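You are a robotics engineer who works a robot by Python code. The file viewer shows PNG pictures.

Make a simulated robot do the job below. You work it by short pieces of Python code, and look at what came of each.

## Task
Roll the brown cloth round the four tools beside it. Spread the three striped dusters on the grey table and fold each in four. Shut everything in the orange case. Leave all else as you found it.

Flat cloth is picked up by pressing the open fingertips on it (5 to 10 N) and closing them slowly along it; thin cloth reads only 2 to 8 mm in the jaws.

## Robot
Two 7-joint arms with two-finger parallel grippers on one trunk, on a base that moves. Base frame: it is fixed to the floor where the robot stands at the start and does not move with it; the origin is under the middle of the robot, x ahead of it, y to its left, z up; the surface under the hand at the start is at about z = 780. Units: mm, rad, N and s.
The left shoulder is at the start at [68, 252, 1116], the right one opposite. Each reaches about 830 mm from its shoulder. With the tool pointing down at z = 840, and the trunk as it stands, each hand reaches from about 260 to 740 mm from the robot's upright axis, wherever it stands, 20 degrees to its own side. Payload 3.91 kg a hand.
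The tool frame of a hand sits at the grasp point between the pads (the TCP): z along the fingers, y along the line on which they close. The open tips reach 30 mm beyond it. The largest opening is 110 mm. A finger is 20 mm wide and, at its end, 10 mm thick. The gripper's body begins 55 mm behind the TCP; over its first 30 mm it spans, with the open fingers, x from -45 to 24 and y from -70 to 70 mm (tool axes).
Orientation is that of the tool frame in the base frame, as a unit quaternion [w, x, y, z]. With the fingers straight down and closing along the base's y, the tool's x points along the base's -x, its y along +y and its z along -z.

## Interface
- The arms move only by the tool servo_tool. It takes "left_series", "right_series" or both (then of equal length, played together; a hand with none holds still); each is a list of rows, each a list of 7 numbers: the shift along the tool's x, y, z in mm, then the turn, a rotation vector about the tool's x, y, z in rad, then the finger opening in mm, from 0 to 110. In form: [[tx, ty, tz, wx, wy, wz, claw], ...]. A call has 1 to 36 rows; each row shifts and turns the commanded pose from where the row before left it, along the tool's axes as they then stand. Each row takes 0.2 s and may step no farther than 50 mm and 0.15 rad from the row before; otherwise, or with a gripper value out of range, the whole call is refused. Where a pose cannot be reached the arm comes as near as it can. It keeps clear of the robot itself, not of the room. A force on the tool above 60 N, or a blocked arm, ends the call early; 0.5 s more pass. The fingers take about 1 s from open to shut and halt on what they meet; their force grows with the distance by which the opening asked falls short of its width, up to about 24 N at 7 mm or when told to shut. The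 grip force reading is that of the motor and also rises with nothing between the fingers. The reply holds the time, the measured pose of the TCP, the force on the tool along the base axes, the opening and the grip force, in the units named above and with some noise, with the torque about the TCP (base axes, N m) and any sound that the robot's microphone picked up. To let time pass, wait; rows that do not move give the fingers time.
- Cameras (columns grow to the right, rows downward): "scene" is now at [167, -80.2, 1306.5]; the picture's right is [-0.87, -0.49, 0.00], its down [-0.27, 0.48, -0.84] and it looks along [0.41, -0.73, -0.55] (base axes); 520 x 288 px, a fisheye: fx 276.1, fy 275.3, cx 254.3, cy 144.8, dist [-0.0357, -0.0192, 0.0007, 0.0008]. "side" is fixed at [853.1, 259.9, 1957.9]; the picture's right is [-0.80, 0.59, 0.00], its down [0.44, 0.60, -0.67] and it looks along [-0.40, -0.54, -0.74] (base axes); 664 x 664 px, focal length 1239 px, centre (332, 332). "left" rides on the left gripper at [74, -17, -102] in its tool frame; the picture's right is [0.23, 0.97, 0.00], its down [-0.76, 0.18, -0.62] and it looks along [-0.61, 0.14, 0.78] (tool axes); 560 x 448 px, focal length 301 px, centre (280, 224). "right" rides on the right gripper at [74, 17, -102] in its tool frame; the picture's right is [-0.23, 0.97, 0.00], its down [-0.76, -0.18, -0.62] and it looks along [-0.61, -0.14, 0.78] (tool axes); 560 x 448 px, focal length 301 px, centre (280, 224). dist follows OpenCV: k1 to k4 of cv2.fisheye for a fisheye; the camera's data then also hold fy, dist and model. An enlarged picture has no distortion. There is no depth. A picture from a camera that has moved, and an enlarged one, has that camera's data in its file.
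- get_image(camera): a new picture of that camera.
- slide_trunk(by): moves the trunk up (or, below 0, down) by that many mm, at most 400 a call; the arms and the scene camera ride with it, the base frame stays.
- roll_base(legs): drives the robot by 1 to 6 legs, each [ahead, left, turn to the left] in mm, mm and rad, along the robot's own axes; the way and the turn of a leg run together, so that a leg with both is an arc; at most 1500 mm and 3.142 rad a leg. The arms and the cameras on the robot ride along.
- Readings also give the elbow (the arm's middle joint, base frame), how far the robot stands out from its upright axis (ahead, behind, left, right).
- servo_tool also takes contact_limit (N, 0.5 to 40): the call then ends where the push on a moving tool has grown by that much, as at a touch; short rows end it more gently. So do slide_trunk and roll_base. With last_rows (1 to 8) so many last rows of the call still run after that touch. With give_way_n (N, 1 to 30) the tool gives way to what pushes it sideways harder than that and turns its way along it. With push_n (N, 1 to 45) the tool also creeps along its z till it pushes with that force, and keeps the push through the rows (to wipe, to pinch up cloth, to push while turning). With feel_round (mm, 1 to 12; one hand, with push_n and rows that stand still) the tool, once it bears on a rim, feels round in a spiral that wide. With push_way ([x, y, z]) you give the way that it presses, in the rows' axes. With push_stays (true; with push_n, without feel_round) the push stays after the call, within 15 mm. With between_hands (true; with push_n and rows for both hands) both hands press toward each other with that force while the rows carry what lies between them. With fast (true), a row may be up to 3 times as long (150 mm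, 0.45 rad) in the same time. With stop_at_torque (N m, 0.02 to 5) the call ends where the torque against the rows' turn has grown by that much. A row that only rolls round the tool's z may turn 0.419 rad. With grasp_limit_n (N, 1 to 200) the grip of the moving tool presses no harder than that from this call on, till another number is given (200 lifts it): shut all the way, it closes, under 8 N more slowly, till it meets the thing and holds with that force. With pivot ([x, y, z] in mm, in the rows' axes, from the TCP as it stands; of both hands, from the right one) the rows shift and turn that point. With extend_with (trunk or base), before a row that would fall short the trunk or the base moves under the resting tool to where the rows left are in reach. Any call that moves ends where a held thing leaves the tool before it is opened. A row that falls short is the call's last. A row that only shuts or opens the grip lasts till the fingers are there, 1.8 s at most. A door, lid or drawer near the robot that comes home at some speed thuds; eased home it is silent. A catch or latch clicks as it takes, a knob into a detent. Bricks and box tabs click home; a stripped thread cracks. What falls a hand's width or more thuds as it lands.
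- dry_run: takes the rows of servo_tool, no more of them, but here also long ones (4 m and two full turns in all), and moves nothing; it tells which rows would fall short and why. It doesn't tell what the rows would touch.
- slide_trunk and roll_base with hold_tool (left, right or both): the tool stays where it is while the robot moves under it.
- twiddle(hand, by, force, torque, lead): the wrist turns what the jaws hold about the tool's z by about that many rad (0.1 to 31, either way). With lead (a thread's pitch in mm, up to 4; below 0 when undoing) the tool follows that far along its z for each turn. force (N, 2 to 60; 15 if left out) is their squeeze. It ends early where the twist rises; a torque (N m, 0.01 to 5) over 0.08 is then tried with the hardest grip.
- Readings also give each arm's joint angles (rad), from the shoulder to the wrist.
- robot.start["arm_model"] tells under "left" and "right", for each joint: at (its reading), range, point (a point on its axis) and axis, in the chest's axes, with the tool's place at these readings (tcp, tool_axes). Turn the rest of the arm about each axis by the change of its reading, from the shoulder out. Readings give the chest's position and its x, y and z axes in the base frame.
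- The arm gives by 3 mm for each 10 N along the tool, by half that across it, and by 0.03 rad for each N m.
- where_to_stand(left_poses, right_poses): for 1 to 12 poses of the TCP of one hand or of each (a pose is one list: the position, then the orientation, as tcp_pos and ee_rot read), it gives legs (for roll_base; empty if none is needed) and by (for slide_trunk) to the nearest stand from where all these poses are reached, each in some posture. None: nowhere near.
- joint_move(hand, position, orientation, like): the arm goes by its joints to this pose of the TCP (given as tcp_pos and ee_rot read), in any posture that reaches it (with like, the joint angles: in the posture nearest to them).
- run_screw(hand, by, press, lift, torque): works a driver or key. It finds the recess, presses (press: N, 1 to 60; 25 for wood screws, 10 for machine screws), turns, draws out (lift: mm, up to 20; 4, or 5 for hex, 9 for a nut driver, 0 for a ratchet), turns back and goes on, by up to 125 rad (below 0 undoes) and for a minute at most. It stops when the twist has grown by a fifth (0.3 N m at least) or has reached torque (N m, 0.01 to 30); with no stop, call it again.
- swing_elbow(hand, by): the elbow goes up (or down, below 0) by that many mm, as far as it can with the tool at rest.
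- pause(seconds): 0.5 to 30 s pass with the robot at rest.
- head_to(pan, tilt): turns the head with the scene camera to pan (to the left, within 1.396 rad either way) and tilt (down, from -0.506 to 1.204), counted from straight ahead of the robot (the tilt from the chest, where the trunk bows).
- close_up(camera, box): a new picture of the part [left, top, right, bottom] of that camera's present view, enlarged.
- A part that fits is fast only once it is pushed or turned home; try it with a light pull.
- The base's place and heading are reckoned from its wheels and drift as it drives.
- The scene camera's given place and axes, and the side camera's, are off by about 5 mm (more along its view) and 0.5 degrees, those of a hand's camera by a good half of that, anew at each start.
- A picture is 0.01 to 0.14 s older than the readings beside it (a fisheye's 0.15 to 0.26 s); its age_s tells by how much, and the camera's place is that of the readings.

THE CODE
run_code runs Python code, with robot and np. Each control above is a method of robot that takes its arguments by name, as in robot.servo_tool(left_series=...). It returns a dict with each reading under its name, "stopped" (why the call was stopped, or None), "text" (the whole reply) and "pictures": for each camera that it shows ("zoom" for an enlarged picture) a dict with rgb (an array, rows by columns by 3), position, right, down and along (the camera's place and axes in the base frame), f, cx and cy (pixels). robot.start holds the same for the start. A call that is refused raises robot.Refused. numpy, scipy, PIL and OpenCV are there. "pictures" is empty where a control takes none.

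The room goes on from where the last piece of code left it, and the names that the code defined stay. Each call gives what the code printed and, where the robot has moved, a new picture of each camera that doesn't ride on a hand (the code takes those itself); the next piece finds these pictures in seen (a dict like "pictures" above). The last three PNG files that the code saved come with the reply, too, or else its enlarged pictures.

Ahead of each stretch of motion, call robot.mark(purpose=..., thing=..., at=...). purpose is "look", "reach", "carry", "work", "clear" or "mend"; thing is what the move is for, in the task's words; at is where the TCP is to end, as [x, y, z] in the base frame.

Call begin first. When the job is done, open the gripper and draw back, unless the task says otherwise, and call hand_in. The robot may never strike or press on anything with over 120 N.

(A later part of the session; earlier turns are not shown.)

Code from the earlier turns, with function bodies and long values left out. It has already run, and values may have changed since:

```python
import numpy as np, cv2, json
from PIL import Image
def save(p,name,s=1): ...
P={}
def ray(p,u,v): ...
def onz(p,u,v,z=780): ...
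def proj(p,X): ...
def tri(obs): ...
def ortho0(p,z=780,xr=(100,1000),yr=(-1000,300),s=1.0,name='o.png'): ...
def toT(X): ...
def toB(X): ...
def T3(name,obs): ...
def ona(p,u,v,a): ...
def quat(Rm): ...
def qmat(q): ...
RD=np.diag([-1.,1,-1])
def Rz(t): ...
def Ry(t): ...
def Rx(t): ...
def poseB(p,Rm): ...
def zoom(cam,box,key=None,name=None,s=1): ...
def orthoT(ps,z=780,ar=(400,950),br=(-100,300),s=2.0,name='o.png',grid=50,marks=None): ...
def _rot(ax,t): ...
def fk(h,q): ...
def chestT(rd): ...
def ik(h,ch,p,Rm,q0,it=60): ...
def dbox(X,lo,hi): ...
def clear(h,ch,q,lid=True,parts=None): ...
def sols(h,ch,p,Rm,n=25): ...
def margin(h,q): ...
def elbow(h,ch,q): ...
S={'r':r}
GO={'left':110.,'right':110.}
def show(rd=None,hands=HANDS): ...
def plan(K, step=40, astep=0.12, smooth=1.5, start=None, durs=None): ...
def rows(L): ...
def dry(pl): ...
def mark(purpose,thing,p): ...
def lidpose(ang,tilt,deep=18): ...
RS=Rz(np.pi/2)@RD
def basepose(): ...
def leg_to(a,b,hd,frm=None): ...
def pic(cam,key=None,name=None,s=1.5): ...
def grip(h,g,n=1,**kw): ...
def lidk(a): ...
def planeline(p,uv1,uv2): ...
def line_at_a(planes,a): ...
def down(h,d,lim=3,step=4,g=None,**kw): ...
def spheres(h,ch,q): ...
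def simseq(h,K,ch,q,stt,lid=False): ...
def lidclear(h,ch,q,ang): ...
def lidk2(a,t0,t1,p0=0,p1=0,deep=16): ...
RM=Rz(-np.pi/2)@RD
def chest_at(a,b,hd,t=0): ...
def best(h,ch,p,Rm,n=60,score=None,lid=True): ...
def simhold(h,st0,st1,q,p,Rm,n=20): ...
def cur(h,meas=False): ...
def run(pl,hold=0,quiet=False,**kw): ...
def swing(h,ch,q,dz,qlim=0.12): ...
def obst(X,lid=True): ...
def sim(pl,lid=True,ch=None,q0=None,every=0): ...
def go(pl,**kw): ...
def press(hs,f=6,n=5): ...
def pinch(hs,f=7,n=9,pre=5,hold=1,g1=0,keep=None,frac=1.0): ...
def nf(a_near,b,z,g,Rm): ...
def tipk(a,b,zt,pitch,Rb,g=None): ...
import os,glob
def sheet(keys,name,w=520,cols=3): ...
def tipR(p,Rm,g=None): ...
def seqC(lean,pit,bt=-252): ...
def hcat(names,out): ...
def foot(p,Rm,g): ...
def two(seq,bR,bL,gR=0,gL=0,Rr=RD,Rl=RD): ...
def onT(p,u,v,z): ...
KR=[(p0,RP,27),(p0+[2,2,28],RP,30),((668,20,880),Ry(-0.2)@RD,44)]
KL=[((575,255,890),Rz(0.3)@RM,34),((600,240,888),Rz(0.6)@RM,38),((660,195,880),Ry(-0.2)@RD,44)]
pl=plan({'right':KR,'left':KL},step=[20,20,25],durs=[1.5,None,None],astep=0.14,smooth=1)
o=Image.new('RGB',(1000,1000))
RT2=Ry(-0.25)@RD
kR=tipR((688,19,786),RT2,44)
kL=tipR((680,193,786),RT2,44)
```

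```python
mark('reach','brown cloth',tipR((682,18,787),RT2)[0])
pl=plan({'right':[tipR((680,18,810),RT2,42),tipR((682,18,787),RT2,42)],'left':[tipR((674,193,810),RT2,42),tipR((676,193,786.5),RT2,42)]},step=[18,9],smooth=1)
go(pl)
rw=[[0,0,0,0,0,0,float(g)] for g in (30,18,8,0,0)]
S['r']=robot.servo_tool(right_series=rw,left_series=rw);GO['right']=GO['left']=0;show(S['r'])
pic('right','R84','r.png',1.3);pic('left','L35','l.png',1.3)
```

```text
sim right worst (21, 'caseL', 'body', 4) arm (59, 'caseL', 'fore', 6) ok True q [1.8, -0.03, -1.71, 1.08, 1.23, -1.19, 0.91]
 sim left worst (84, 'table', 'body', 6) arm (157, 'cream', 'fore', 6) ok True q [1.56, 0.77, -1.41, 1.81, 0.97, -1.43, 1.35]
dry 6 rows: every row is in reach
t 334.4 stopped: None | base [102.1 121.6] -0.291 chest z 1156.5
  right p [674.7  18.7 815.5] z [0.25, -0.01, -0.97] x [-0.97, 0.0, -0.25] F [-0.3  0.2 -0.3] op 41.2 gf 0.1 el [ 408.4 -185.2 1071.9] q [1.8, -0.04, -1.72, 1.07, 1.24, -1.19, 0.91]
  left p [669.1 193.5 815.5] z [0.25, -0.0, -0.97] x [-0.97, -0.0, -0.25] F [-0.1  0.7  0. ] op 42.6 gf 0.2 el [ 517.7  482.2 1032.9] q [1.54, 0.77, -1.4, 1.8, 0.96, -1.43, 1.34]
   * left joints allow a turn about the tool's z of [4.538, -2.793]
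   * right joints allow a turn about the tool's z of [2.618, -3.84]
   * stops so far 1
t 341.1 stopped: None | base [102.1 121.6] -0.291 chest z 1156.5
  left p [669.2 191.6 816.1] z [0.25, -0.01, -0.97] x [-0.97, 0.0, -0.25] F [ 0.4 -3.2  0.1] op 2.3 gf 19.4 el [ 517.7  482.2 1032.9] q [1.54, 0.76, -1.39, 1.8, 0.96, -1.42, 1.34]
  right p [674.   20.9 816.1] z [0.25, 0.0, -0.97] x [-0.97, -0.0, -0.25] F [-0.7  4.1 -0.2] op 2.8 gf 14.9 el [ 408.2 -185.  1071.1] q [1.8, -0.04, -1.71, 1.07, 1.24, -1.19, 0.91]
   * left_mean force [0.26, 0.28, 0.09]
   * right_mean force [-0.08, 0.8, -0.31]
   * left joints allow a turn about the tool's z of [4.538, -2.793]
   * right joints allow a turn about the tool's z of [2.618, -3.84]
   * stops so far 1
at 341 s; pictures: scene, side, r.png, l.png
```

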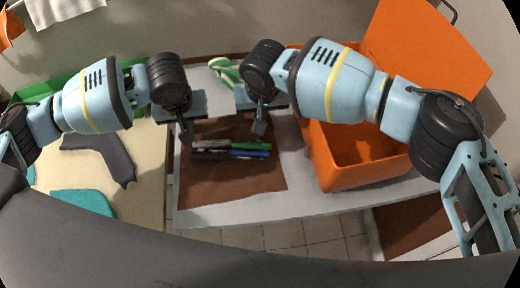

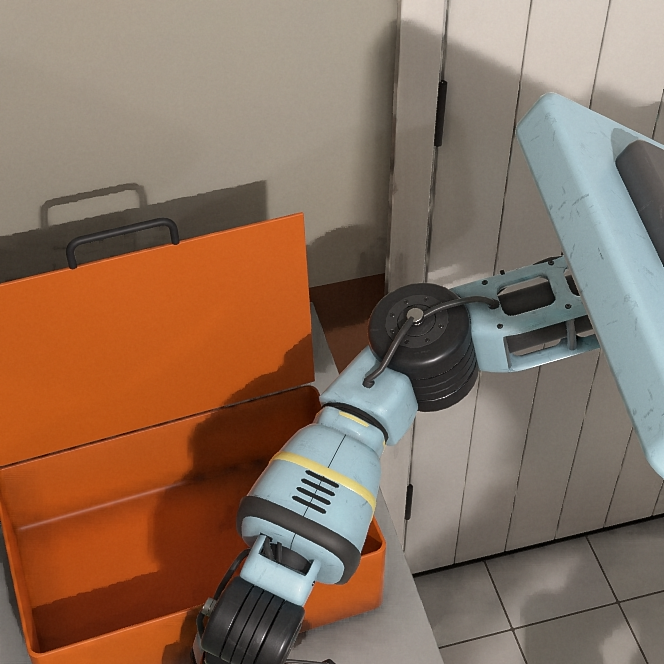

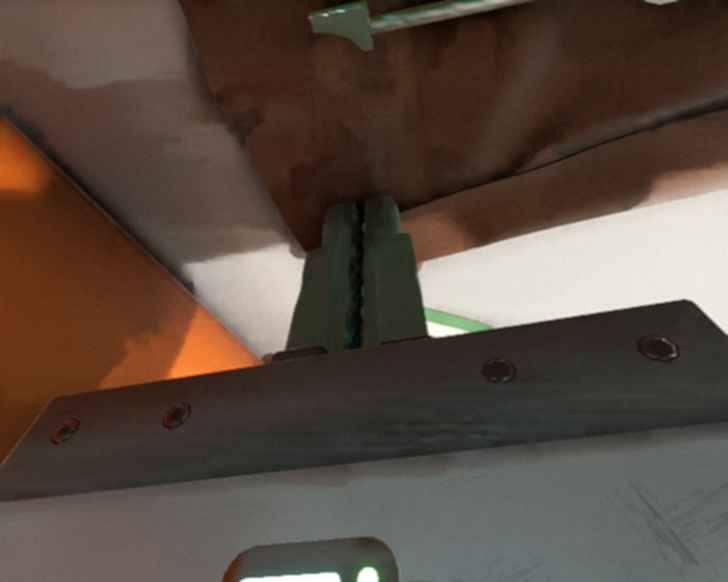

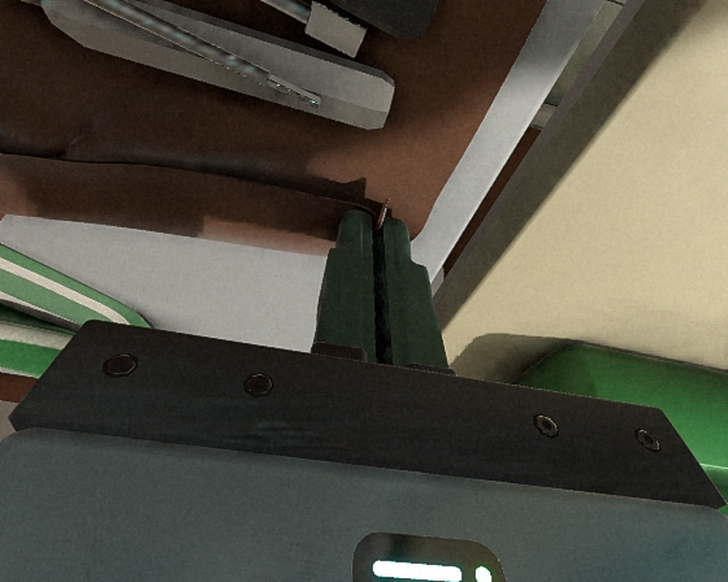

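```python
seqL=[(662,815,0.25),(630,826,0.3),(596,818,0.5),(579,800,0.7),(581,791,0.8)]
seqR=[(664,818,0.25),(620,830,0.3),(580,822,0.5),(560,802,0.7),(561,791,0.8)]
mark('work','brown cloth',tipk(561,22,791,0.8,RD)[0])
pl=plan({'right':[tipk(a,22,z,t,RD,0) for a,z,t in seqR],'left':[tipk(a,189,z,t,RD,0) for a,z,t in seqL]},step=[12,14,14,10,6],astep=0.1)
sim(pl,every=5)
go(pl)
pic('right','R85','r.png',1.3);pic('left','L36','l.png',1.3)
z=zoom('scene',[170,85,300,215],'sc45','z.png',1.7)
```

```text
right 0 True [674.6  18.  816.1] el [ 407.8 -186.7 1071.7] [1.8, -0.03, -1.72, 1.08, 1.24, -1.19, 0.91] (21, 'caseL', 'body')
    right 5 True [640.5  22.  851.2] el [ 405.1 -218.6 1092.3] [1.87, 0.06, -1.71, 1.35, 1.21, -1.26, 1.07] (33, 'caseL', 'body')
    right 10 True [573.4  22.  850. ] el [ 390.1 -261.7 1091.8] [1.87, 0.2, -1.8, 1.79, 0.89, -1.27, 1.46] (37, 'caseL', 'body')
    right 15 True [540.1  22.  819.2] el [ 378.2 -268.8 1056.8] [1.77, 0.22, -1.94, 1.96, 0.4, -1.35, 1.75] (37, 'caseL', 'body')
    right 17 True [539.5  22.  811.9] el [ 376.1 -267.4 1048.2] [1.75, 0.22, -1.97, 1.96, 0.31, -1.36, 1.79] (30, 'table', 'cam')
 sim right worst (21, 'caseL', 'body', 0) arm (40, 'caseL', 'fore', 17) ok True q [1.75, 0.22, -1.97, 1.96, 0.31, -1.36, 1.79]
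    left 0 True [668.6 193.  815.6] el [ 517.6  481.7 1033.5] [1.55, 0.76, -1.4, 1.8, 0.96, -1.44, 1.34] (84, 'table', 'body')
    left 5 True [642.8 189.  847.8] el [ 518.2  488.5 1043.5] [1.58, 0.79, -1.38, 1.94, 0.97, -1.52, 1.43] (116, 'table', 'body')
    left 10 True [588.4 189.  846. ] el [ 508.5  497.3 1030.4] [1.52, 0.81, -1.47, 2.21, 0.68, -1.61, 1.67] (101, 'table', 'cam')
    left 15 True [559.6 189.  818.1] el [497.1 487.8 997.4] [1.41, 0.76, -1.65, 2.3, 0.2, -1.72, 1.84] (39, 'table', 'cam')
    left 17 True [559.5 189.  811.9] el [495.  485.4 991.5] [1.4, 0.75, -1.68, 2.28, 0.11, -1.73, 1.86] (25, 'table', 'cam')
 sim left worst (25, 'table', 'cam', 17) arm (106, 'cream', 'fore', 17) ok True q [1.4, 0.75, -1.68, 2.28, 0.11, -1.73, 1.86]
 sim right worst (21, 'caseL', 'body', 0) arm (40, 'caseL', 'fore', 17) ok True q [1.75, 0.22, -1.97, 1.96, 0.31, -1.36, 1.79]
 sim left worst (25, 'table', 'cam', 17) arm (106, 'cream', 'fore', 17) ok True q [1.4, 0.75, -1.68, 2.28, 0.11, -1.73, 1.86]
dry 17 rows: every row is in reach
t 345.0 stopped: None | base [102.1 121.6] -0.291 chest z 1155.5
  right p [539.5  22.4 811.7] z [0.72, -0.0, -0.7] x [-0.7, 0.01, -0.72] F [-0.2  0.8  0.1] op 2.5 gf 14.7 el [ 378.3 -266.  1050. ] q [1.76, 0.21, -1.98, 1.96, 0.31, -1.36, 1.81]
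  left p [559.2 188.8 811.9] z [0.72, -0.01, -0.69] x [-0.69, -0.01, -0.72] F [1.1 0.8 0.3] op 2.3 gf 19.7 el [494.6 486.2 991.1] q [1.4, 0.76, -1.68, 2.29, 0.1, -1.72, 1.86]
   * left joints allow a turn about the tool's z of [5.585, -2.443]
   * right joints allow a turn about the tool's z of [2.618, -1.92]
   * stops so far 1
at 345 s; pictures: scene, side, r.png, l.png, z.png
```

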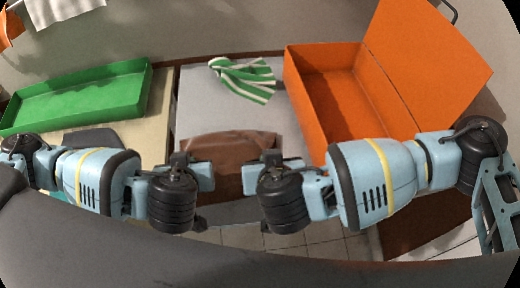

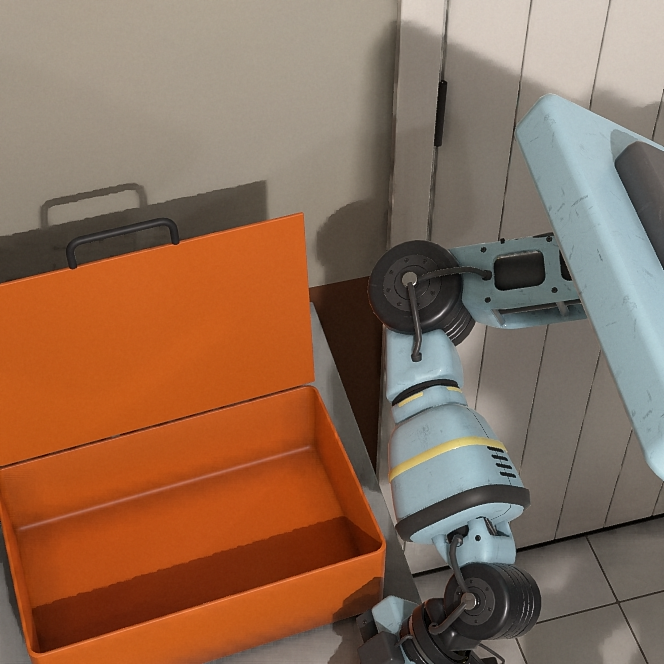

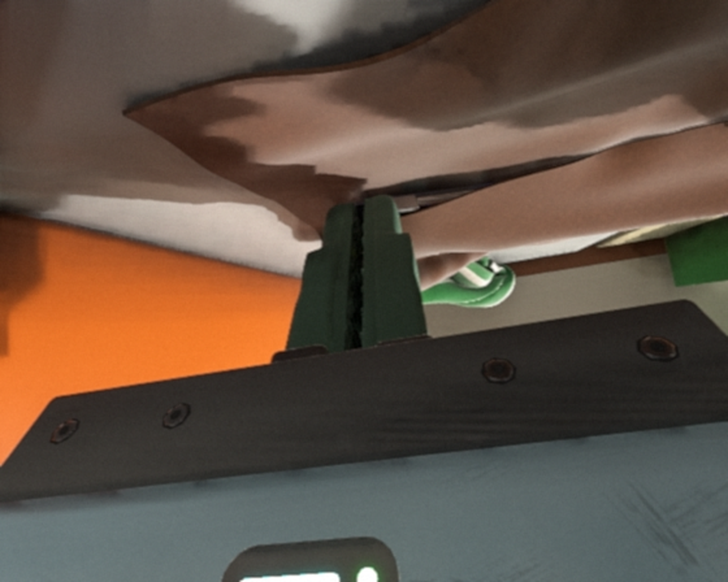

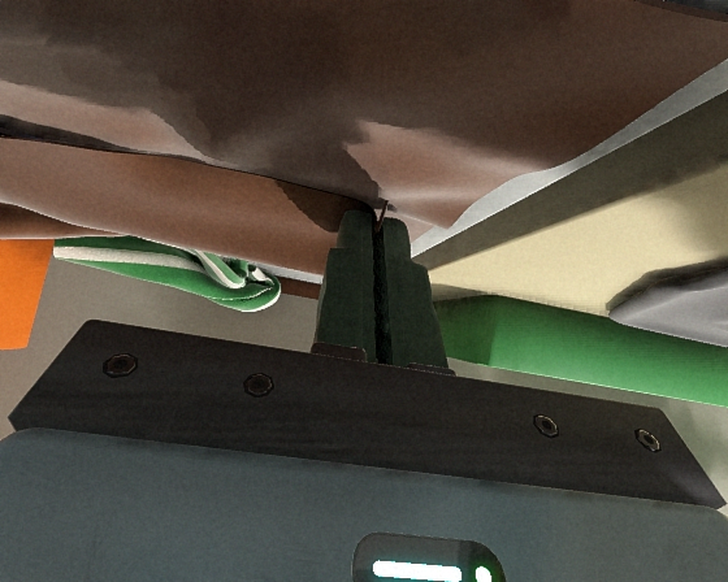

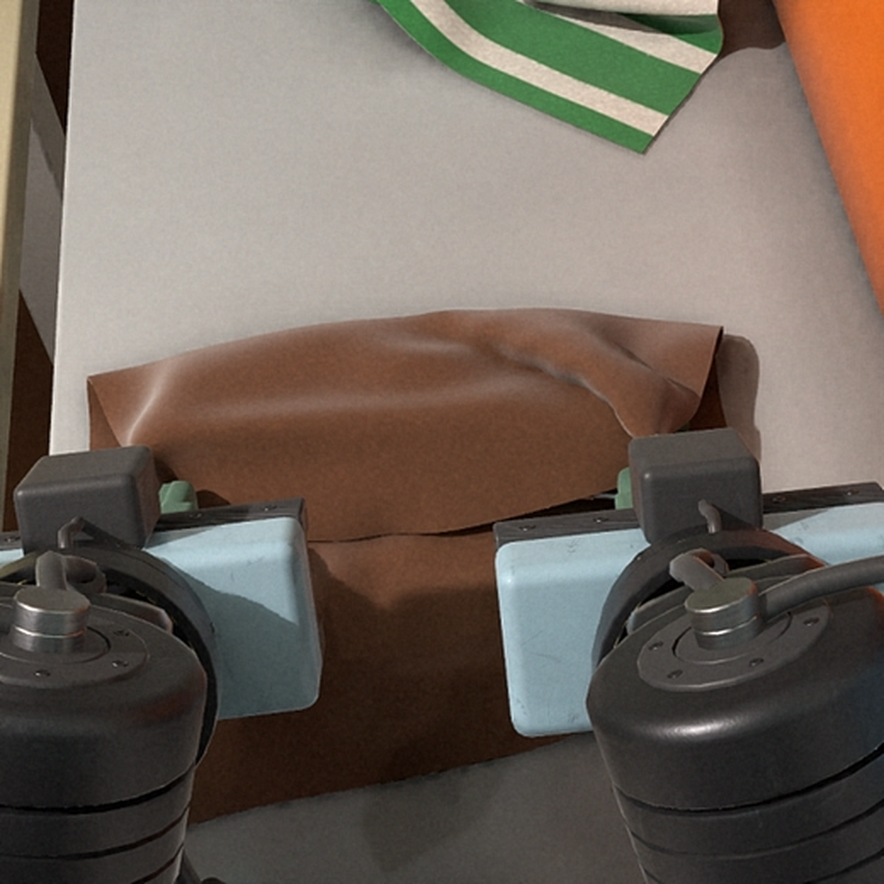

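```python
pl=plan({'right':[tipk(594,22,790,0.8,RD,0)],'left':[tipk(590,189,790,0.8,RD,0)]},step=6,smooth=0.5)
go(pl)
pic('right','R86','r.png',1.3);pic('left','L37','l.png',1.3)
z=zoom('scene',[170,85,300,215],'sc46','z.png',1.7)
```

```text
sim right worst (24, 'table', 'cam', 5) arm (28, 'caseN', 'fore', 6) ok True q [1.78, 0.19, -1.97, 1.85, 0.36, -1.27, 1.76]
 sim left worst (24, 'table', 'cam', 4) arm (106, 'cream', 'fore', 0) ok True q [1.41, 0.76, -1.68, 2.26, 0.12, -1.7, 1.85]
dry 6 rows: every row is in reach
t 346.6 stopped: None | base [102.1 121.6] -0.291 chest z 1155.5
  right p [572.3  22.5 811.8] z [0.72, -0.0, -0.7] x [-0.7, -0.01, -0.72] F [-0.8  1.9  0. ] op 2.5 gf 14.8 el [ 381.5 -260.5 1054.1] q [1.77, 0.2, -1.96, 1.86, 0.35, -1.28, 1.74]
  left p [568.8 189.2 810.8] z [0.71, -0.0, -0.7] x [-0.7, 0.0, -0.71] F [ 1.  -0.4  1.2] op 2.3 gf 19.9 el [498.6 487.  997.1] q [1.43, 0.76, -1.69, 2.26, 0.13, -1.7, 1.86]
   * left joints allow a turn about the tool's z of [5.585, -2.443]
   * right joints allow a turn about the tool's z of [2.618, -1.92]
   * stops so far 1
at 347 s; pictures: scene, side, r.png, l.png, z.png
```

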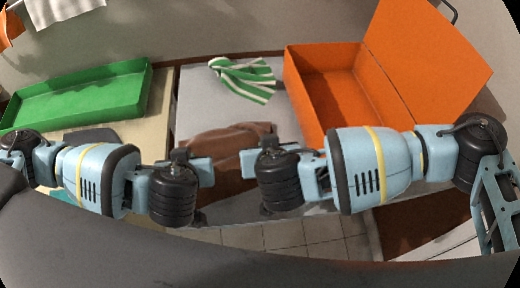

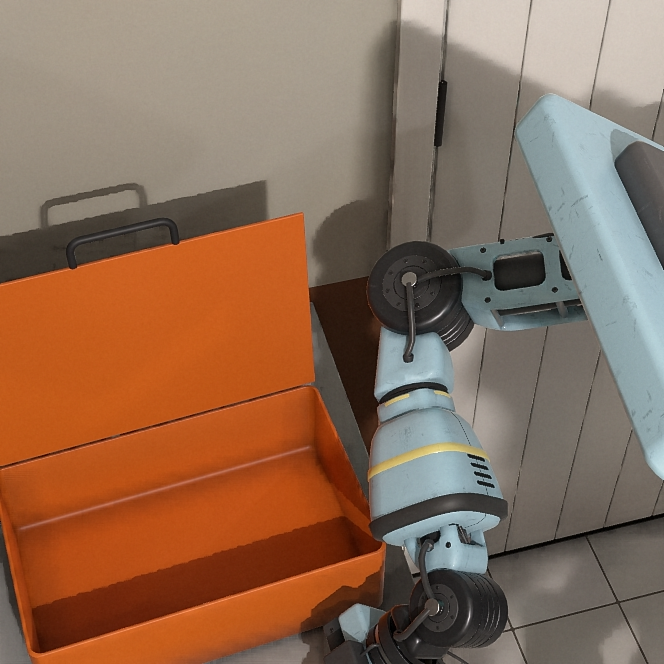

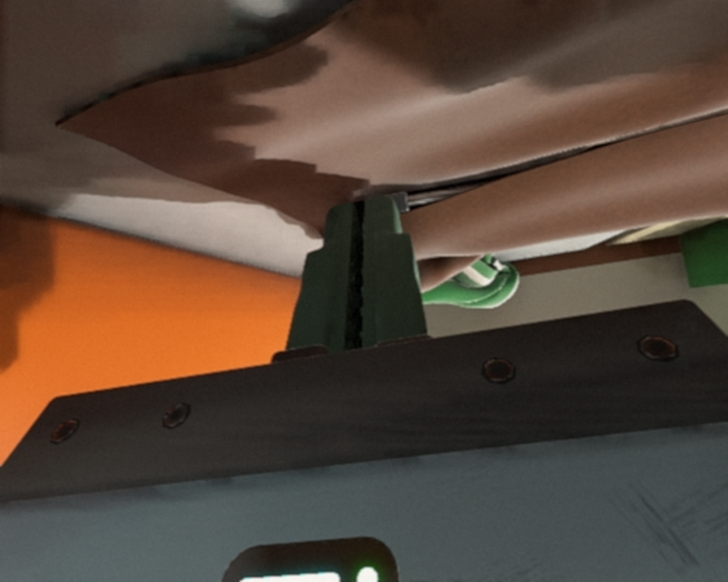

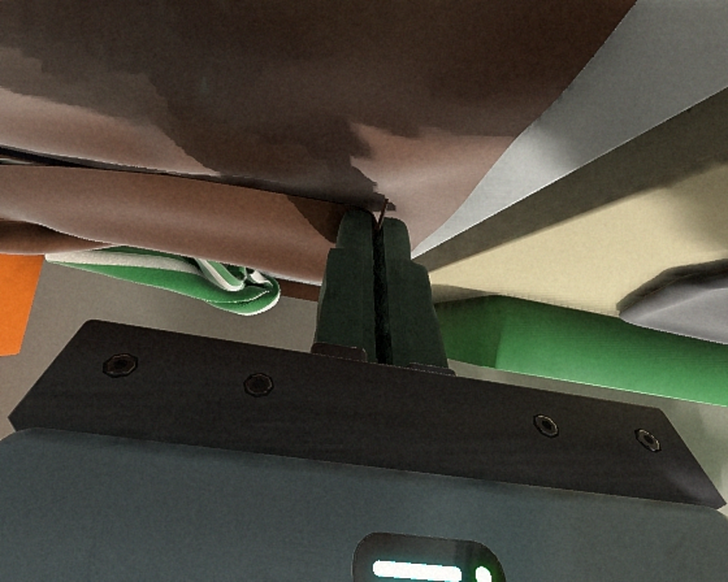

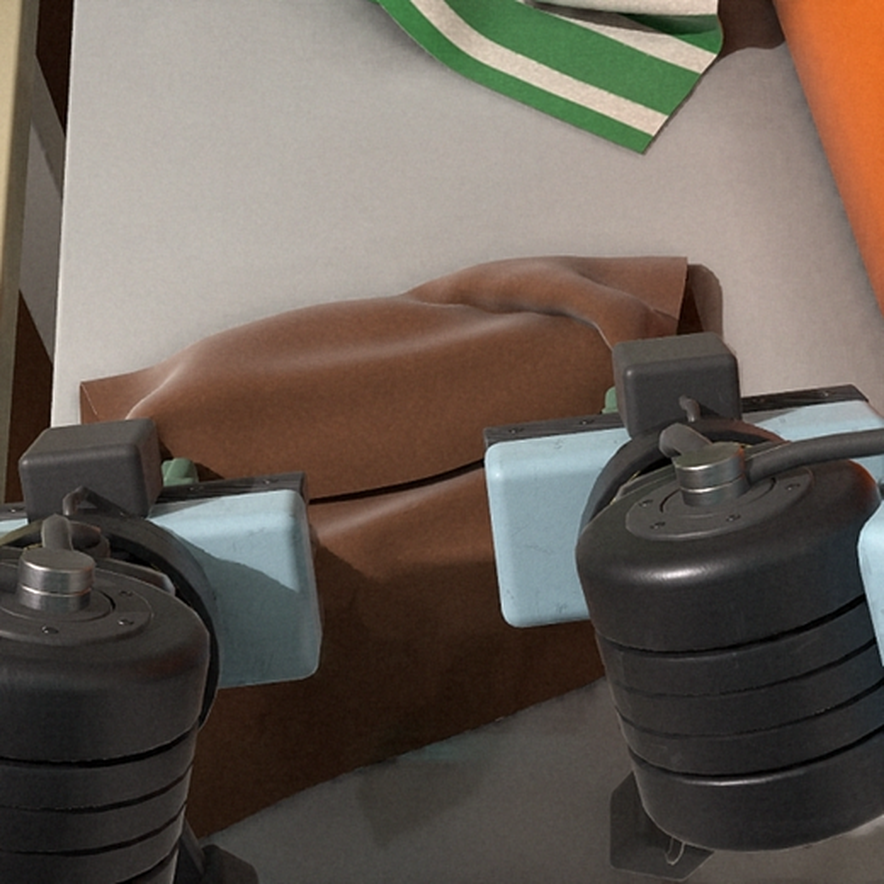

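```python
mark('clear','brown cloth',(625,30,880))
pr,Rr,_=cur('right');pl_,Rl,_=cur('left')
K={'right':[(pr,Rr,18),(pr+[-14,0,22],Rr,22),((600,20,880),Ry(-0.3)@RD,22)],
   'left':[(pl_,Rl,18),(pl_+[-14,0,22],Rl,22),((585,190,880),Ry(-0.3)@RD,22)]}
pl=plan(K,step=[6,14,22],durs=[1.5,None,None],smooth=1,astep=0.13)
go(pl)
pic('right','R87','r.png',1.3);pic('left','L38','l.png',1.3)
z=zoom('scene',[170,85,300,215],'sc47','z.png',1.7)
```

```text
sim right worst (25, 'table', 'cam', 0) arm (28, 'caseN', 'fore', 0) ok True q [1.95, 0.14, -1.74, 1.6, 1.21, -1.28, 1.24]
 sim left worst (25, 'table', 'cam', 0) arm (108, 'cream', 'fore', 0) ok True q [1.6, 0.82, -1.38, 2.19, 0.97, -1.65, 1.6]
dry 9 rows: every row is in reach
t 349.1 stopped: None | base [102.1 121.6] -0.291 chest z 1155.3
  right p [600.6  19.1 879.2] z [0.29, -0.0, -0.96] x [-0.96, 0.0, -0.29] F [-0.2 -0.1 -0.5] op 22.3 gf 0.0 el [ 399.9 -247.2 1115.9] q [1.94, 0.15, -1.74, 1.6, 1.21, -1.29, 1.24]
  left p [584.3 189.8 879.9] z [0.3, 0.0, -0.95] x [-0.95, 0.0, -0.3] F [-0.1  0.5  0.5] op 22.3 gf 0.1 el [ 516.   497.5 1048. ] q [1.59, 0.82, -1.37, 2.19, 0.96, -1.66, 1.6]
   * left joints allow a turn about the tool's z of [4.887, -1.745]
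   * right joints allow a turn about the tool's z of [2.618, -4.189]
   * stops so far 1
at 349 s; pictures: scene, side, r.png, l.png, z.png
```

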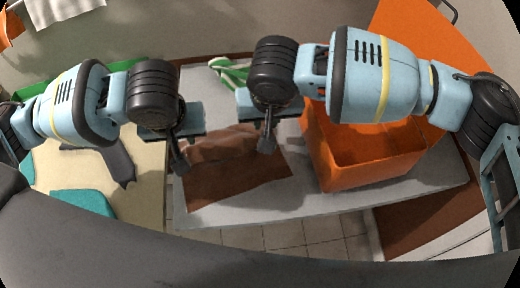

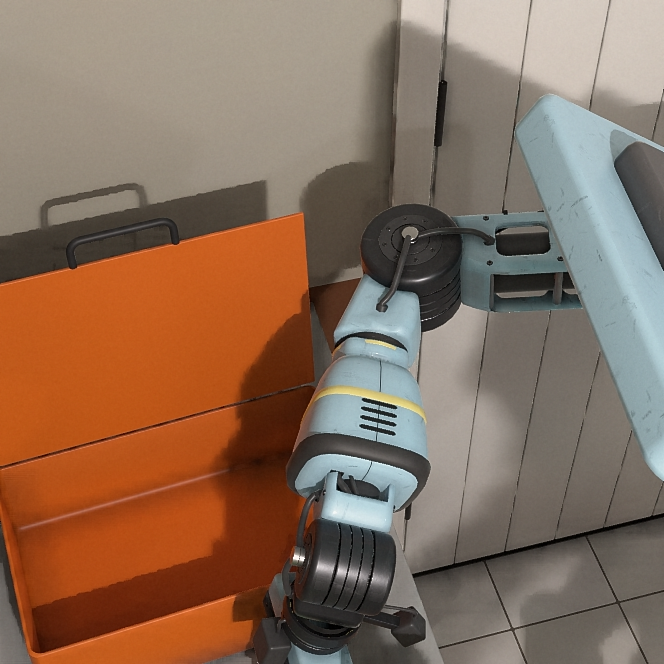

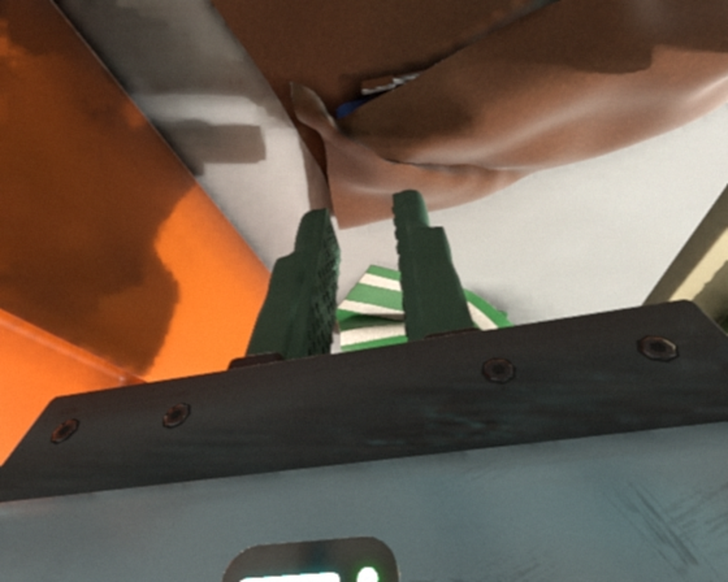

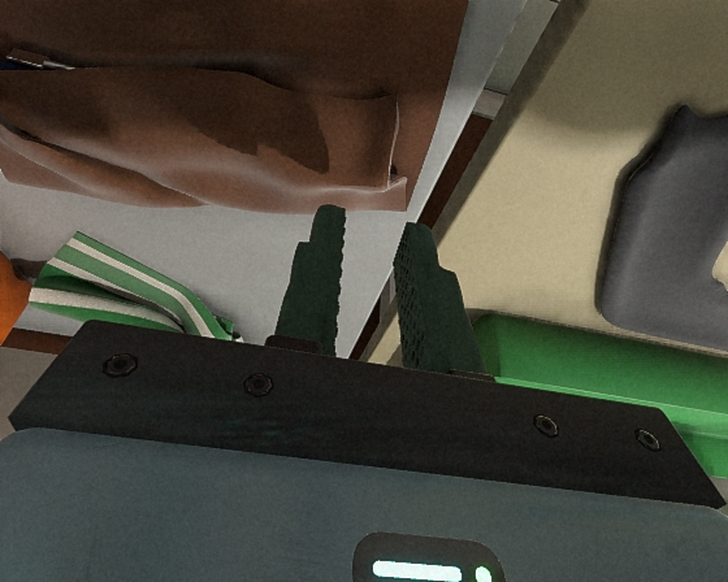

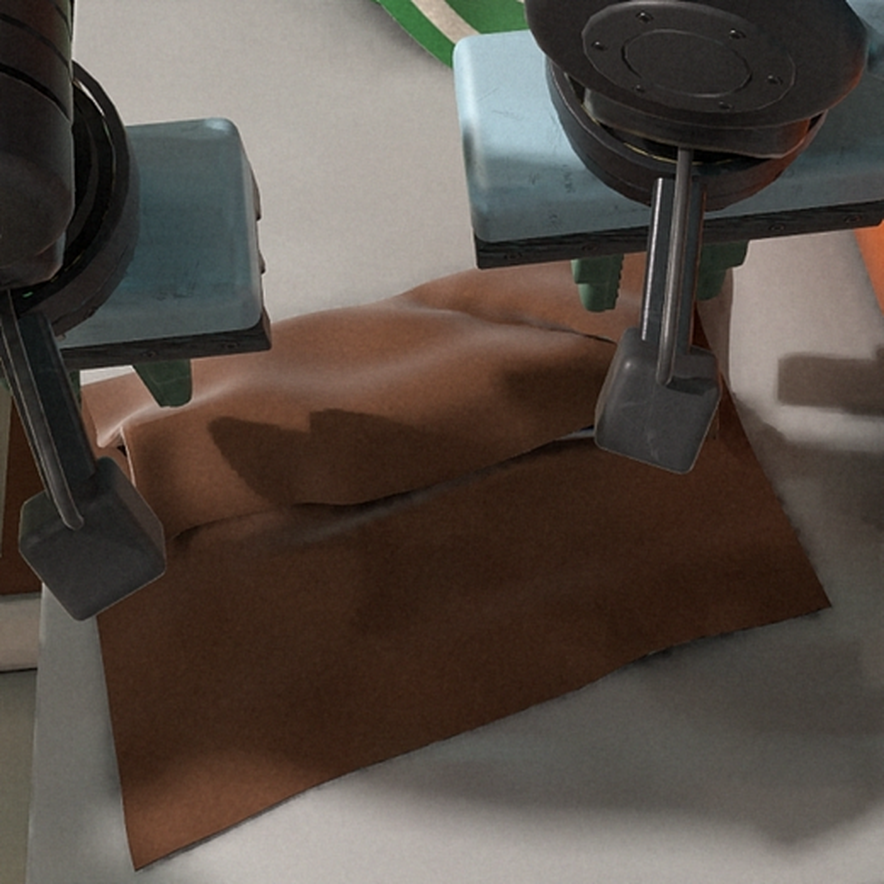

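```python
orthoT(P['sc47'],z=790,ar=(440,700),br=(-60,240),s=2.6,name='c1.png',grid=20)
orthoT([P['R87'],P['L38']],z=790,ar=(440,700),br=(-60,240),s=2.6,name='c2.png',grid=20)
hcat(['c1.png','c2.png'],'c.png');os.remove('c1.png');os.remove('c2.png')
```

```text
at 349 s; pictures: c.png
```

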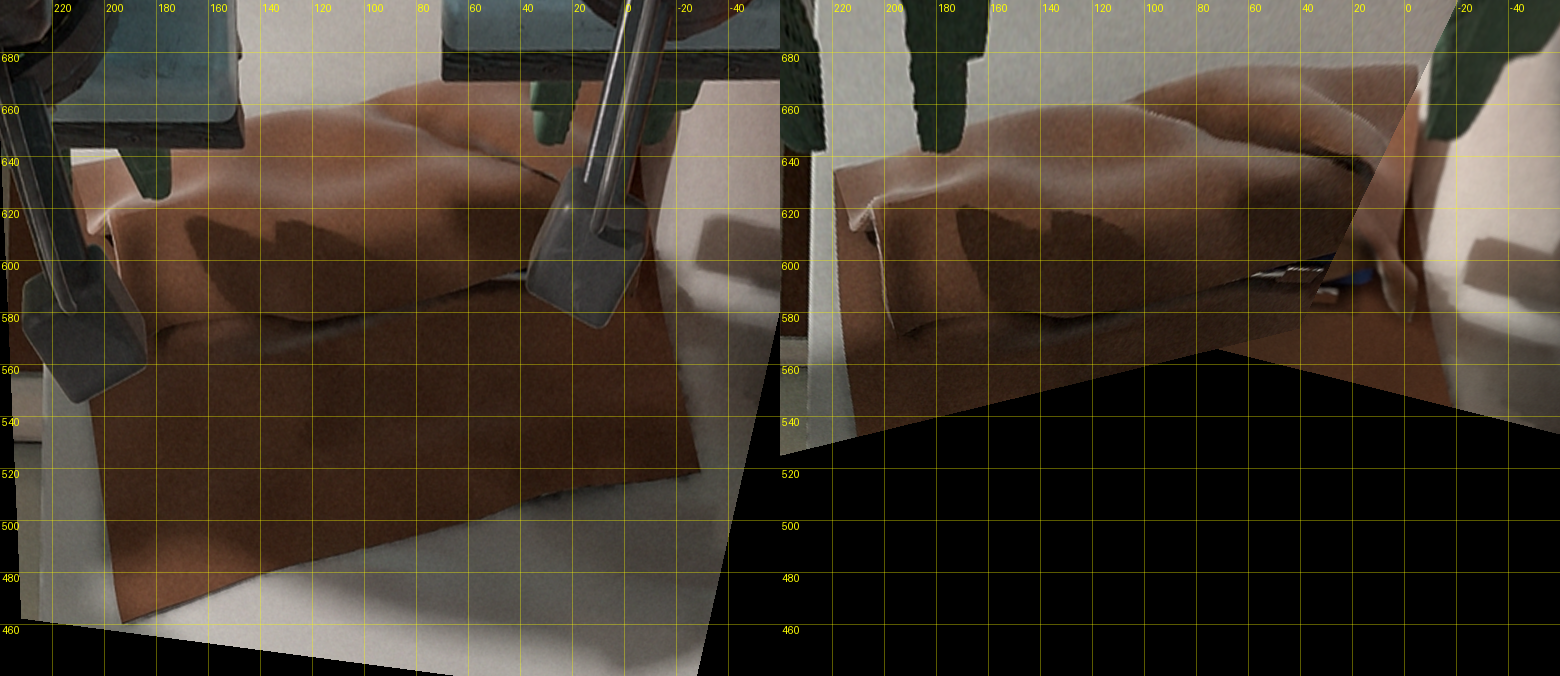

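```python
ch=chestT(S['r'])
for t in (0.9,1.1,1.3):
  for yR,yL in ((0,0),(0.3,-0.0),(0.5,-0.3)):
    kR=tipR((424,35,782),Rz(yR)@Ry(-t)@RS,24);kL=tipR((426,160,782),Rz(yL)@Ry(-t)@RM,24)
    pl=plan({'right':[((480,30,850),Ry(-0.3)@RS,24),kR],'left':[((480,170,850),Ry(-0.3)@RM,24),kL]},step=45,astep=0.14,smooth=0)
    print('pitch',t,yR,yL);sim(pl);dry(pl)
```

```text
pitch 0.9 0 0
 sim right worst (48, 'caseL', 'cam', 11) arm (54, 'lid', 'elbow', 3) ok True q [1.85, -0.07, -2.38, 2.26, 0.22, -1.76, 0.8]
 sim left worst (53, 'cream', 'cam', 16) arm (130, 'cream', 'wrist', 16) ok True q [1.91, -0.2, -2.54, 2.37, 0.74, -1.97, 1.58]
dry 16 rows: every row is in reach
pitch 0.9 0.3 -0.0
 sim right worst (48, 'caseL', 'cam', 12) arm (54, 'lid', 'elbow', 3) ok True q [1.87, 0.13, -2.42, 2.33, -0.05, -1.5, 0.54]
 sim left worst (53, 'cream', 'cam', 17) arm (130, 'cream', 'wrist', 17) ok True q [1.91, -0.21, -2.54, 2.37, 0.74, -1.97, 1.58]
dry 17 rows: every row is in reach
pitch 0.9 0.5 -0.3
 sim right worst (45, 'caseL', 'cam', 12) arm (48, 'lid', 'elbow', 15) ok True q [1.87, 0.28, -2.41, 2.34, -0.18, -1.26, 0.35]
 sim left worst (42, 'cream', 'body', 17) arm (106, 'cream', 'fore', 16) ok False q [1.8, 0.14, -2.54, 2.47, 0.17, -1.98, 1.03]
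dry 17 rows: left hand would fall short: row 15 (row 15: joint 4 at its end (1 is at the shoulder); short by 16.0 mm and 0.122 rad; another posture of the arm reaches the last pose; with extend_with the robot looks for a place from which the rows are in reach)
pitch 1.1 0 0
 sim right worst (48, 'caseL', 'cam', 11) arm (54, 'lid', 'elbow', 3) ok True q [1.77, -0.14, -2.49, 2.2, 0.05, -1.94, 0.86]
 sim left worst (54, 'cream', 'cam', 16) arm (130, 'cream', 'wrist', 16) ok False q [1.96, -0.37, -2.54, 2.29, 0.93, -1.98, 1.68]
dry 17 rows: left hand would fall short: row 17 (row 17: joint 3, 6 at its end (1 is at the shoulder); short by 16.0 mm and 0.14 rad; another posture of the arm reaches the last pose; with extend_with the robot looks for a place from which the rows are in reach)
pitch 1.1 0.3 -0.0
 sim right worst (48, 'caseN', 'cam', 12) arm (54, 'lid', 'elbow', 3) ok True q [1.79, 0.08, -2.53, 2.28, -0.31, -1.66, 0.61]
 sim left worst (55, 'cream', 'cam', 17) arm (131, 'cream', 'wrist', 17) ok False q [1.96, -0.37, -2.54, 2.29, 0.93, -1.98, 1.68]
dry 18 rows: left hand would fall short: row 18 (row 18: joint 3, 6 at its end (1 is at the shoulder); short by 16.0 mm and 0.122 rad; another posture of the arm reaches the last pose; with extend_with the robot looks for a place from which the rows are in reach)
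pitch 1.1 0.5 -0.3
 sim right worst (45, 'caseL', 'cam', 12) arm (48, 'lid', 'elbow', 15) ok True q [1.79, 0.28, -2.51, 2.29, -0.5, -1.36, 0.45]
 sim left worst (24, 'cream', 'cam', 18) arm (38, 'cream', 'fore', 18) ok False q [1.12, 0.57, -2.08, 2.38, -0.72, -1.98, 0.2]
dry 18 rows: every row is in reach
pitch 1.3 0 0
 sim right worst (49, 'caseL', 'body', 1) arm (54, 'lid', 'elbow', 3) ok True q [1.42, 0.13, -2.32, 2.1, -0.56, -1.95, 0.4]
 sim left worst (58, 'cream', 'cam', 17) arm (130, 'cream', 'wrist', 16) ok False q [2.0, -0.37, -2.54, 2.23, 0.95, -1.98, 1.64]
dry 19 rows: left hand would fall short: row 17, 18, 19 (row 17: joint 3, 6 at its end (1 is at the shoulder); short by 5.0 mm and 0.052 rad; another posture of the arm reaches the last pose; with extend_with the robot looks for a place from which the rows are in reach)
pitch 1.3 0.3 -0.0
 sim right worst (48, 'caseL', 'cam', 11) arm (54, 'lid', 'elbow', 3) ok True q [1.63, 0.16, -2.53, 2.18, -0.63, -1.72, 0.52]
 sim left worst (58, 'cream', 'cam', 17) arm (129, 'cream', 'wrist', 16) ok False q [2.0, -0.37, -2.54, 2.23, 0.95, -1.98, 1.64]
dry 19 rows: left hand would fall short: row 17, 18, 19 (row 17: joint 3, 6 at its end (1 is at the shoulder); short by 6.0 mm and 0.052 rad; another posture of the arm reaches the last pose; with extend_with the robot looks for a place from which the rows are in reach)
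pitch 1.3 0.5 -0.3
 sim right worst (46, 'caseN', 'cam', 13) arm (49, 'lid', 'elbow', 15) ok True q [1.67, 0.31, -2.53, 2.19, -0.8, -1.43, 0.49]
 sim left worst (0, 'cream', 'cam', 20) arm (14, 'cream', 'fore', 20) ok False q [1.05, 0.55, -2.11, 2.25, -0.98, -1.98, 0.2]
dry 20 rows: every row is in reach
at 349 s; pictures: scene, side
```

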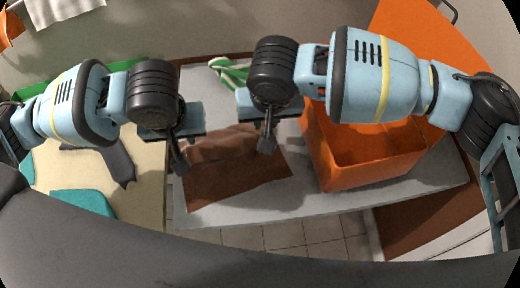

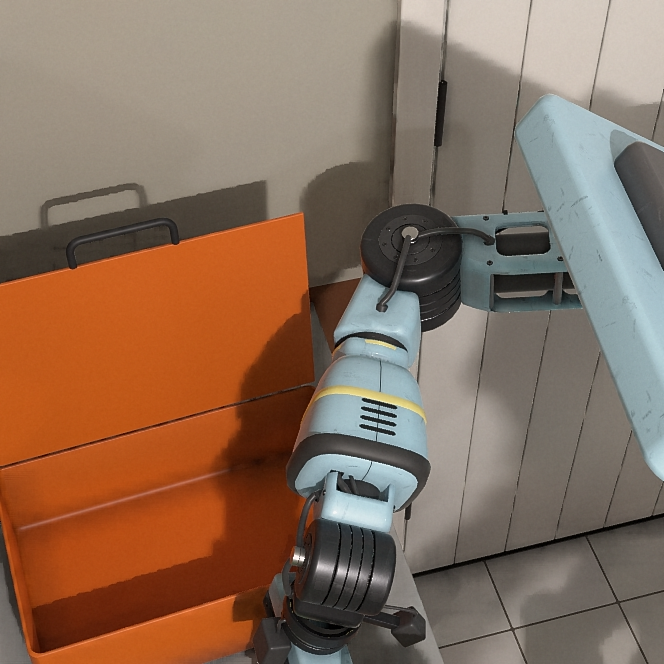

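```python
def chest2(a,b,hd,t=30):
    c,Rm=chest_at(a,b,hd,t);return c+Rz(hd)@np.array([11.,0,-1.5]),Rm
qR=np.array(S['r']['right_joint angles']);qL=np.array(S['r']['left_joint angles'])
for stand in [(102,121.6,-0.291),(40,135,-0.29),(50,130,-0.15),(20,130,-0.15)]:
    ch=chest2(*stand);print('== stand',stand)
    for h,q,Rb,b in (('right',qR,RS,40),('left',qL,RM,165)):
        x,Rm,_,_=fk(h,q);st=(ch[0]+ch[1]@x,ch[1]@Rm,0)
        simseq(h,[tipk(440,b,782,0,Rb,0),tipk(410,b,800,1.25,Rb,0),tipk(424,b,782,1.25,Rb,0),tipk(520,b,870,0.4,Rb,0),tipk(590,b,790,-0.3,Rb,0)],ch,q,st,lid=True)
```

```text
== stand (102, 121.6, -0.291)
   True [440.  40. 812.] el [ 403.8 -246.6 1112. ] [1.92, 0.13, -1.96, 1.91, 1.36, -1.23, -0.02] (42, 'caseL', 'cam')
   False [381.5  40.  809.5] el [ 319.9 -239.   927.6] [1.33, 0.16, -2.24, 2.18, -0.58, -1.96, 0.27] (43, 'caseN', 'cam')
   True [395.5  40.  791.5] el [ 318.9 -240.7  927.4] [1.33, 0.17, -2.23, 2.11, -0.57, -1.9, 0.3] (92, 'table', 'body')
   True [508.3  40.  897.6] el [ 375.4 -259.1 1023.6] [1.6, 0.19, -1.45, 2.01, 0.83, -1.71, -0.17] (60, 'lid', 'elbow')
   True [598.9  40.  818.7] el [ 404.1 -137.3 1034.2] [1.62, -0.19, -1.38, 0.83, 1.32, -1.73, -0.86] (21, 'caseL', 'cam')
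   True [440. 165. 812.] el [ 527.5  459.6 1035.4] [1.58, 0.71, -1.7, 2.33, 1.07, -1.51, 0.38] (86, 'table', 'body')
   False [381.5 165.  809.5] el [ 486.3  126.9 1122.1] [1.99, -0.37, -2.54, 2.32, 0.97, -1.98, 1.71] (65, 'cream', 'cam')
   False [395.5 165.  791.5] el [ 485.5  127.1 1113.9] [1.97, -0.37, -2.54, 2.27, 0.96, -1.98, 1.67] (67, 'cream', 'cam')
   False [508.3 165.  897.6] el [ 535.3  356.4 1292.9] [2.54, 0.36, -2.42, 2.43, 1.08, -1.06, 0.85] (67, 'cream', 'cam')
   True [598.9 165.  818.7] el [ 562.8  389.9 1190.6] [2.21, 0.49, -2.36, 1.64, 2.1, -0.99, -0.47] (74, 'table', 'body')
== stand (40, 135, -0.29)
   True [440.  40. 812.] el [ 341.7 -233.  1108.2] [1.91, 0.13, -1.92, 1.7, 1.43, -1.23, -0.24] (43, 'caseN', 'cam')
   True [381.5  40.  809.5] el [ 338.6 -179.6 1037.3] [1.73, -0.05, -2.45, 2.12, -0.14, -1.92, 0.73] (43, 'caseN', 'cam')
   True [395.5  40.  791.5] el [ 336.7 -179.  1031.8] [1.71, -0.05, -2.46, 2.04, -0.15, -1.86, 0.75] (92, 'table', 'body')
   True [508.3  40.  897.6] el [ 342.2 -231.1 1188.2] [2.15, 0.12, -1.96, 1.8, 1.21, -1.12, -0.04] (70, 'caseL', 'cam')
   False [598.9  40.  818.7] el [ 347.8  -64.7 1070.9] [1.74, -0.37, -1.57, 0.33, 1.52, -1.61, -1.15] (20, 'caseL', 'cam')
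   True [440. 165. 812.] el [ 470.5  469.3 1046.1] [1.62, 0.7, -1.64, 2.14, 1.16, -1.47, 0.19] (86, 'table', 'body')
   False [381.5 165.  809.5] el [ 425.2  140.6 1135.9] [2.04, -0.37, -2.54, 2.25, 0.95, -1.98, 1.63] (58, 'cream', 'cam')
   False [395.5 165.  791.5] el [ 424.7  140.7 1126.2] [2.01, -0.37, -2.54, 2.19, 0.94, -1.98, 1.6] (83, 'cream', 'cam')
   False [508.3 165.  897.6] el [ 481.3  399.5 1268. ] [2.46, 0.46, -2.36, 2.24, 1.15, -1.06, 0.58] (47, 'cream', 'cam')
   True [598.9 165.  818.7] el [ 505.2  384.8 1157. ] [2.08, 0.44, -2.21, 1.33, 2.11, -1.17, -0.62] (74, 'table', 'body')
== stand (50, 130, -0.15)
   True [440.  40. 812.] el [ 386.6 -242.9 1114.2] [1.93, 0.28, -1.95, 1.87, 1.38, -1.22, -0.08] (43, 'caseN', 'cam')
   True [381.5  40.  809.5] el [ 329.2 -227.4  955.6] [1.43, 0.25, -2.22, 2.18, -0.47, -1.97, 0.38] (43, 'caseN', 'cam')
   True [395.5  40.  791.5] el [ 327.8 -228.4  954.2] [1.42, 0.25, -2.22, 2.11, -0.47, -1.9, 0.42] (92, 'table', 'body')
   True [508.3  40.  897.6] el [ 371.5 -262.3 1073.5] [1.76, 0.36, -1.56, 1.97, 0.94, -1.55, -0.11] (66, 'lid', 'elbow')
   True [598.9  40.  818.7] el [ 395.8 -117.9 1056.9] [1.71, -0.09, -1.51, 0.7, 1.5, -1.65, -0.94] (21, 'caseL', 'cam')
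   True [440. 165. 812.] el [ 450.3  471.1 1043. ] [1.65, 0.54, -1.66, 2.05, 1.18, -1.47, 0.13] (86, 'table', 'body')
   False [381.5 165.  809.5] el [ 430.1  189.2 1127.4] [2.01, -0.37, -2.54, 2.21, 0.77, -1.98, 1.48] (56, 'cream', 'cam')
   False [395.5 165.  791.5] el [ 429.1  189.3 1115.5] [1.97, -0.37, -2.54, 2.14, 0.76, -1.98, 1.44] (65, 'cream', 'cam')
   False [508.3 165.  897.6] el [ 461.5  407.3 1262.2] [2.42, 0.32, -2.27, 2.15, 1.19, -1.04, 0.49] (39, 'cream', 'cam')
   True [598.9 165.  818.7] el [ 483.6  380.4 1140.2] [2.02, 0.26, -2.13, 1.18, 2.09, -1.25, -0.67] (74, 'table', 'body')
== stand (20, 130, -0.15)
   True [440.  40. 812.] el [ 358.4 -237.1 1111.5] [1.92, 0.27, -1.92, 1.76, 1.42, -1.22, -0.18] (43, 'caseN', 'cam')
   True [381.5  40.  809.5] el [ 355.1 -172.2 1032.9] [1.71, 0.05, -2.43, 2.14, -0.13, -1.98, 0.75] (43, 'caseN', 'cam')
   True [395.5  40.  791.5] el [ 353.2 -172.3 1027.9] [1.7, 0.05, -2.44, 2.06, -0.14, -1.91, 0.77] (92, 'table', 'body')
   True [508.3  40.  897.6] el [ 358.2 -237.5 1184.7] [2.14, 0.27, -1.96, 1.86, 1.18, -1.16, 0.0] (70, 'caseL', 'cam')
   False [598.9  40.  818.7] el [ 352.5  -26.2 1068.8] [1.76, -0.37, -1.88, 0.08, 1.87, -1.61, -1.27] (22, 'caseL', 'cam')
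   True [440. 165. 812.] el [ 422.   470.2 1047. ] [1.66, 0.54, -1.64, 1.96, 1.21, -1.46, 0.03] (86, 'table', 'body')
   False [381.5 165.  809.5] el [ 423.   234.3 1111.8] [1.96, -0.22, -2.54, 2.17, 0.57, -1.98, 1.32] (52, 'cream', 'cam')
   False [395.5 165.  791.5] el [ 432.4  279.2 1072.3] [1.84, -0.08, -2.54, 2.09, 0.34, -1.98, 1.17] (19, 'cream', 'cam')
   False [508.3 165.  897.6] el [ 434.3  417.7 1250.1] [2.38, 0.36, -2.25, 2.06, 1.21, -1.04, 0.37] (19, 'cream', 'cam')
   True [598.9 165.  818.7] el [ 453.   362.9 1124.5] [1.97, 0.21, -2.08, 0.99, 2.09, -1.33, -0.77] (75, 'table', 'body')
at 349 s; pictures: none, as the robot has not moved
```

```python
RY=Rz(0.18)@RD
mark('reach','brown cloth',(517,-2,810))
pl=plan({'right':[((525,0,860),RY,46),((517,-2,832),RY,46)],'left':[((482,172,860),RY,46),((472,170,832),RY,46)]},step=[26,14],astep=0.12)
go(pl)
pic('right','R88');pic('left','L39')
def fv(h,key,ar,br,z=781.5,s=6,name=None,pose=None):
    p,Rm,g=pose or cur(h);return orthoT(P[key],z=z,ar=ar,br=br,s=s,name=name,grid=10,marks=foot(p,Rm,g))
fv('right','R88',(470,570),(-60,50),name='c1.png');fv('left','L39',(430,530),(120,230),name='c2.png')
hcat(['c2.png','c1.png'],'c.png');os.remove('c1.png');os.remove('c2.png')
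```

```text
sim right worst (12, 'caseL', 'body', 8) arm (49, 'lid', 'elbow', 5) ok True q [1.88, 0.23, -1.78, 1.71, 1.39, -1.36, 1.04]
 sim left worst (106, 'table', 'body', 8) arm (153, 'cream', 'elbow', 8) ok True q [1.43, 0.73, -1.38, 2.28, 1.1, -1.68, 1.95]
dry 8 rows: every row is in reach
t 351.3 stopped: None | base [102.1 121.6] -0.291 chest z 1156.8
  right p [516.6  -2.2 832. ] z [0.01, 0.01, -1.0] x [-0.98, -0.18, -0.01] F [-0.1  0.1 -0.4] op 44.6 gf 0.0 el [ 385.2 -273.9 1095.1] q [1.88, 0.23, -1.79, 1.71, 1.39, -1.34, 1.04]
  left p [472.4 169.8 832. ] z [0.0, 0.0, -1.0] x [-0.98, -0.18, 0.0] F [-0.5  0.  -0.3] op 44.9 gf 0.0 el [ 506.1  475.7 1002.9] q [1.43, 0.73, -1.39, 2.27, 1.1, -1.68, 1.95]
   * left joints allow a turn about the tool's z of [5.236, -1.222]
   * right joints allow a turn about the tool's z of [2.269, -4.014]
   * stops so far 1
at 351 s; pictures: scene, side, c.png
```

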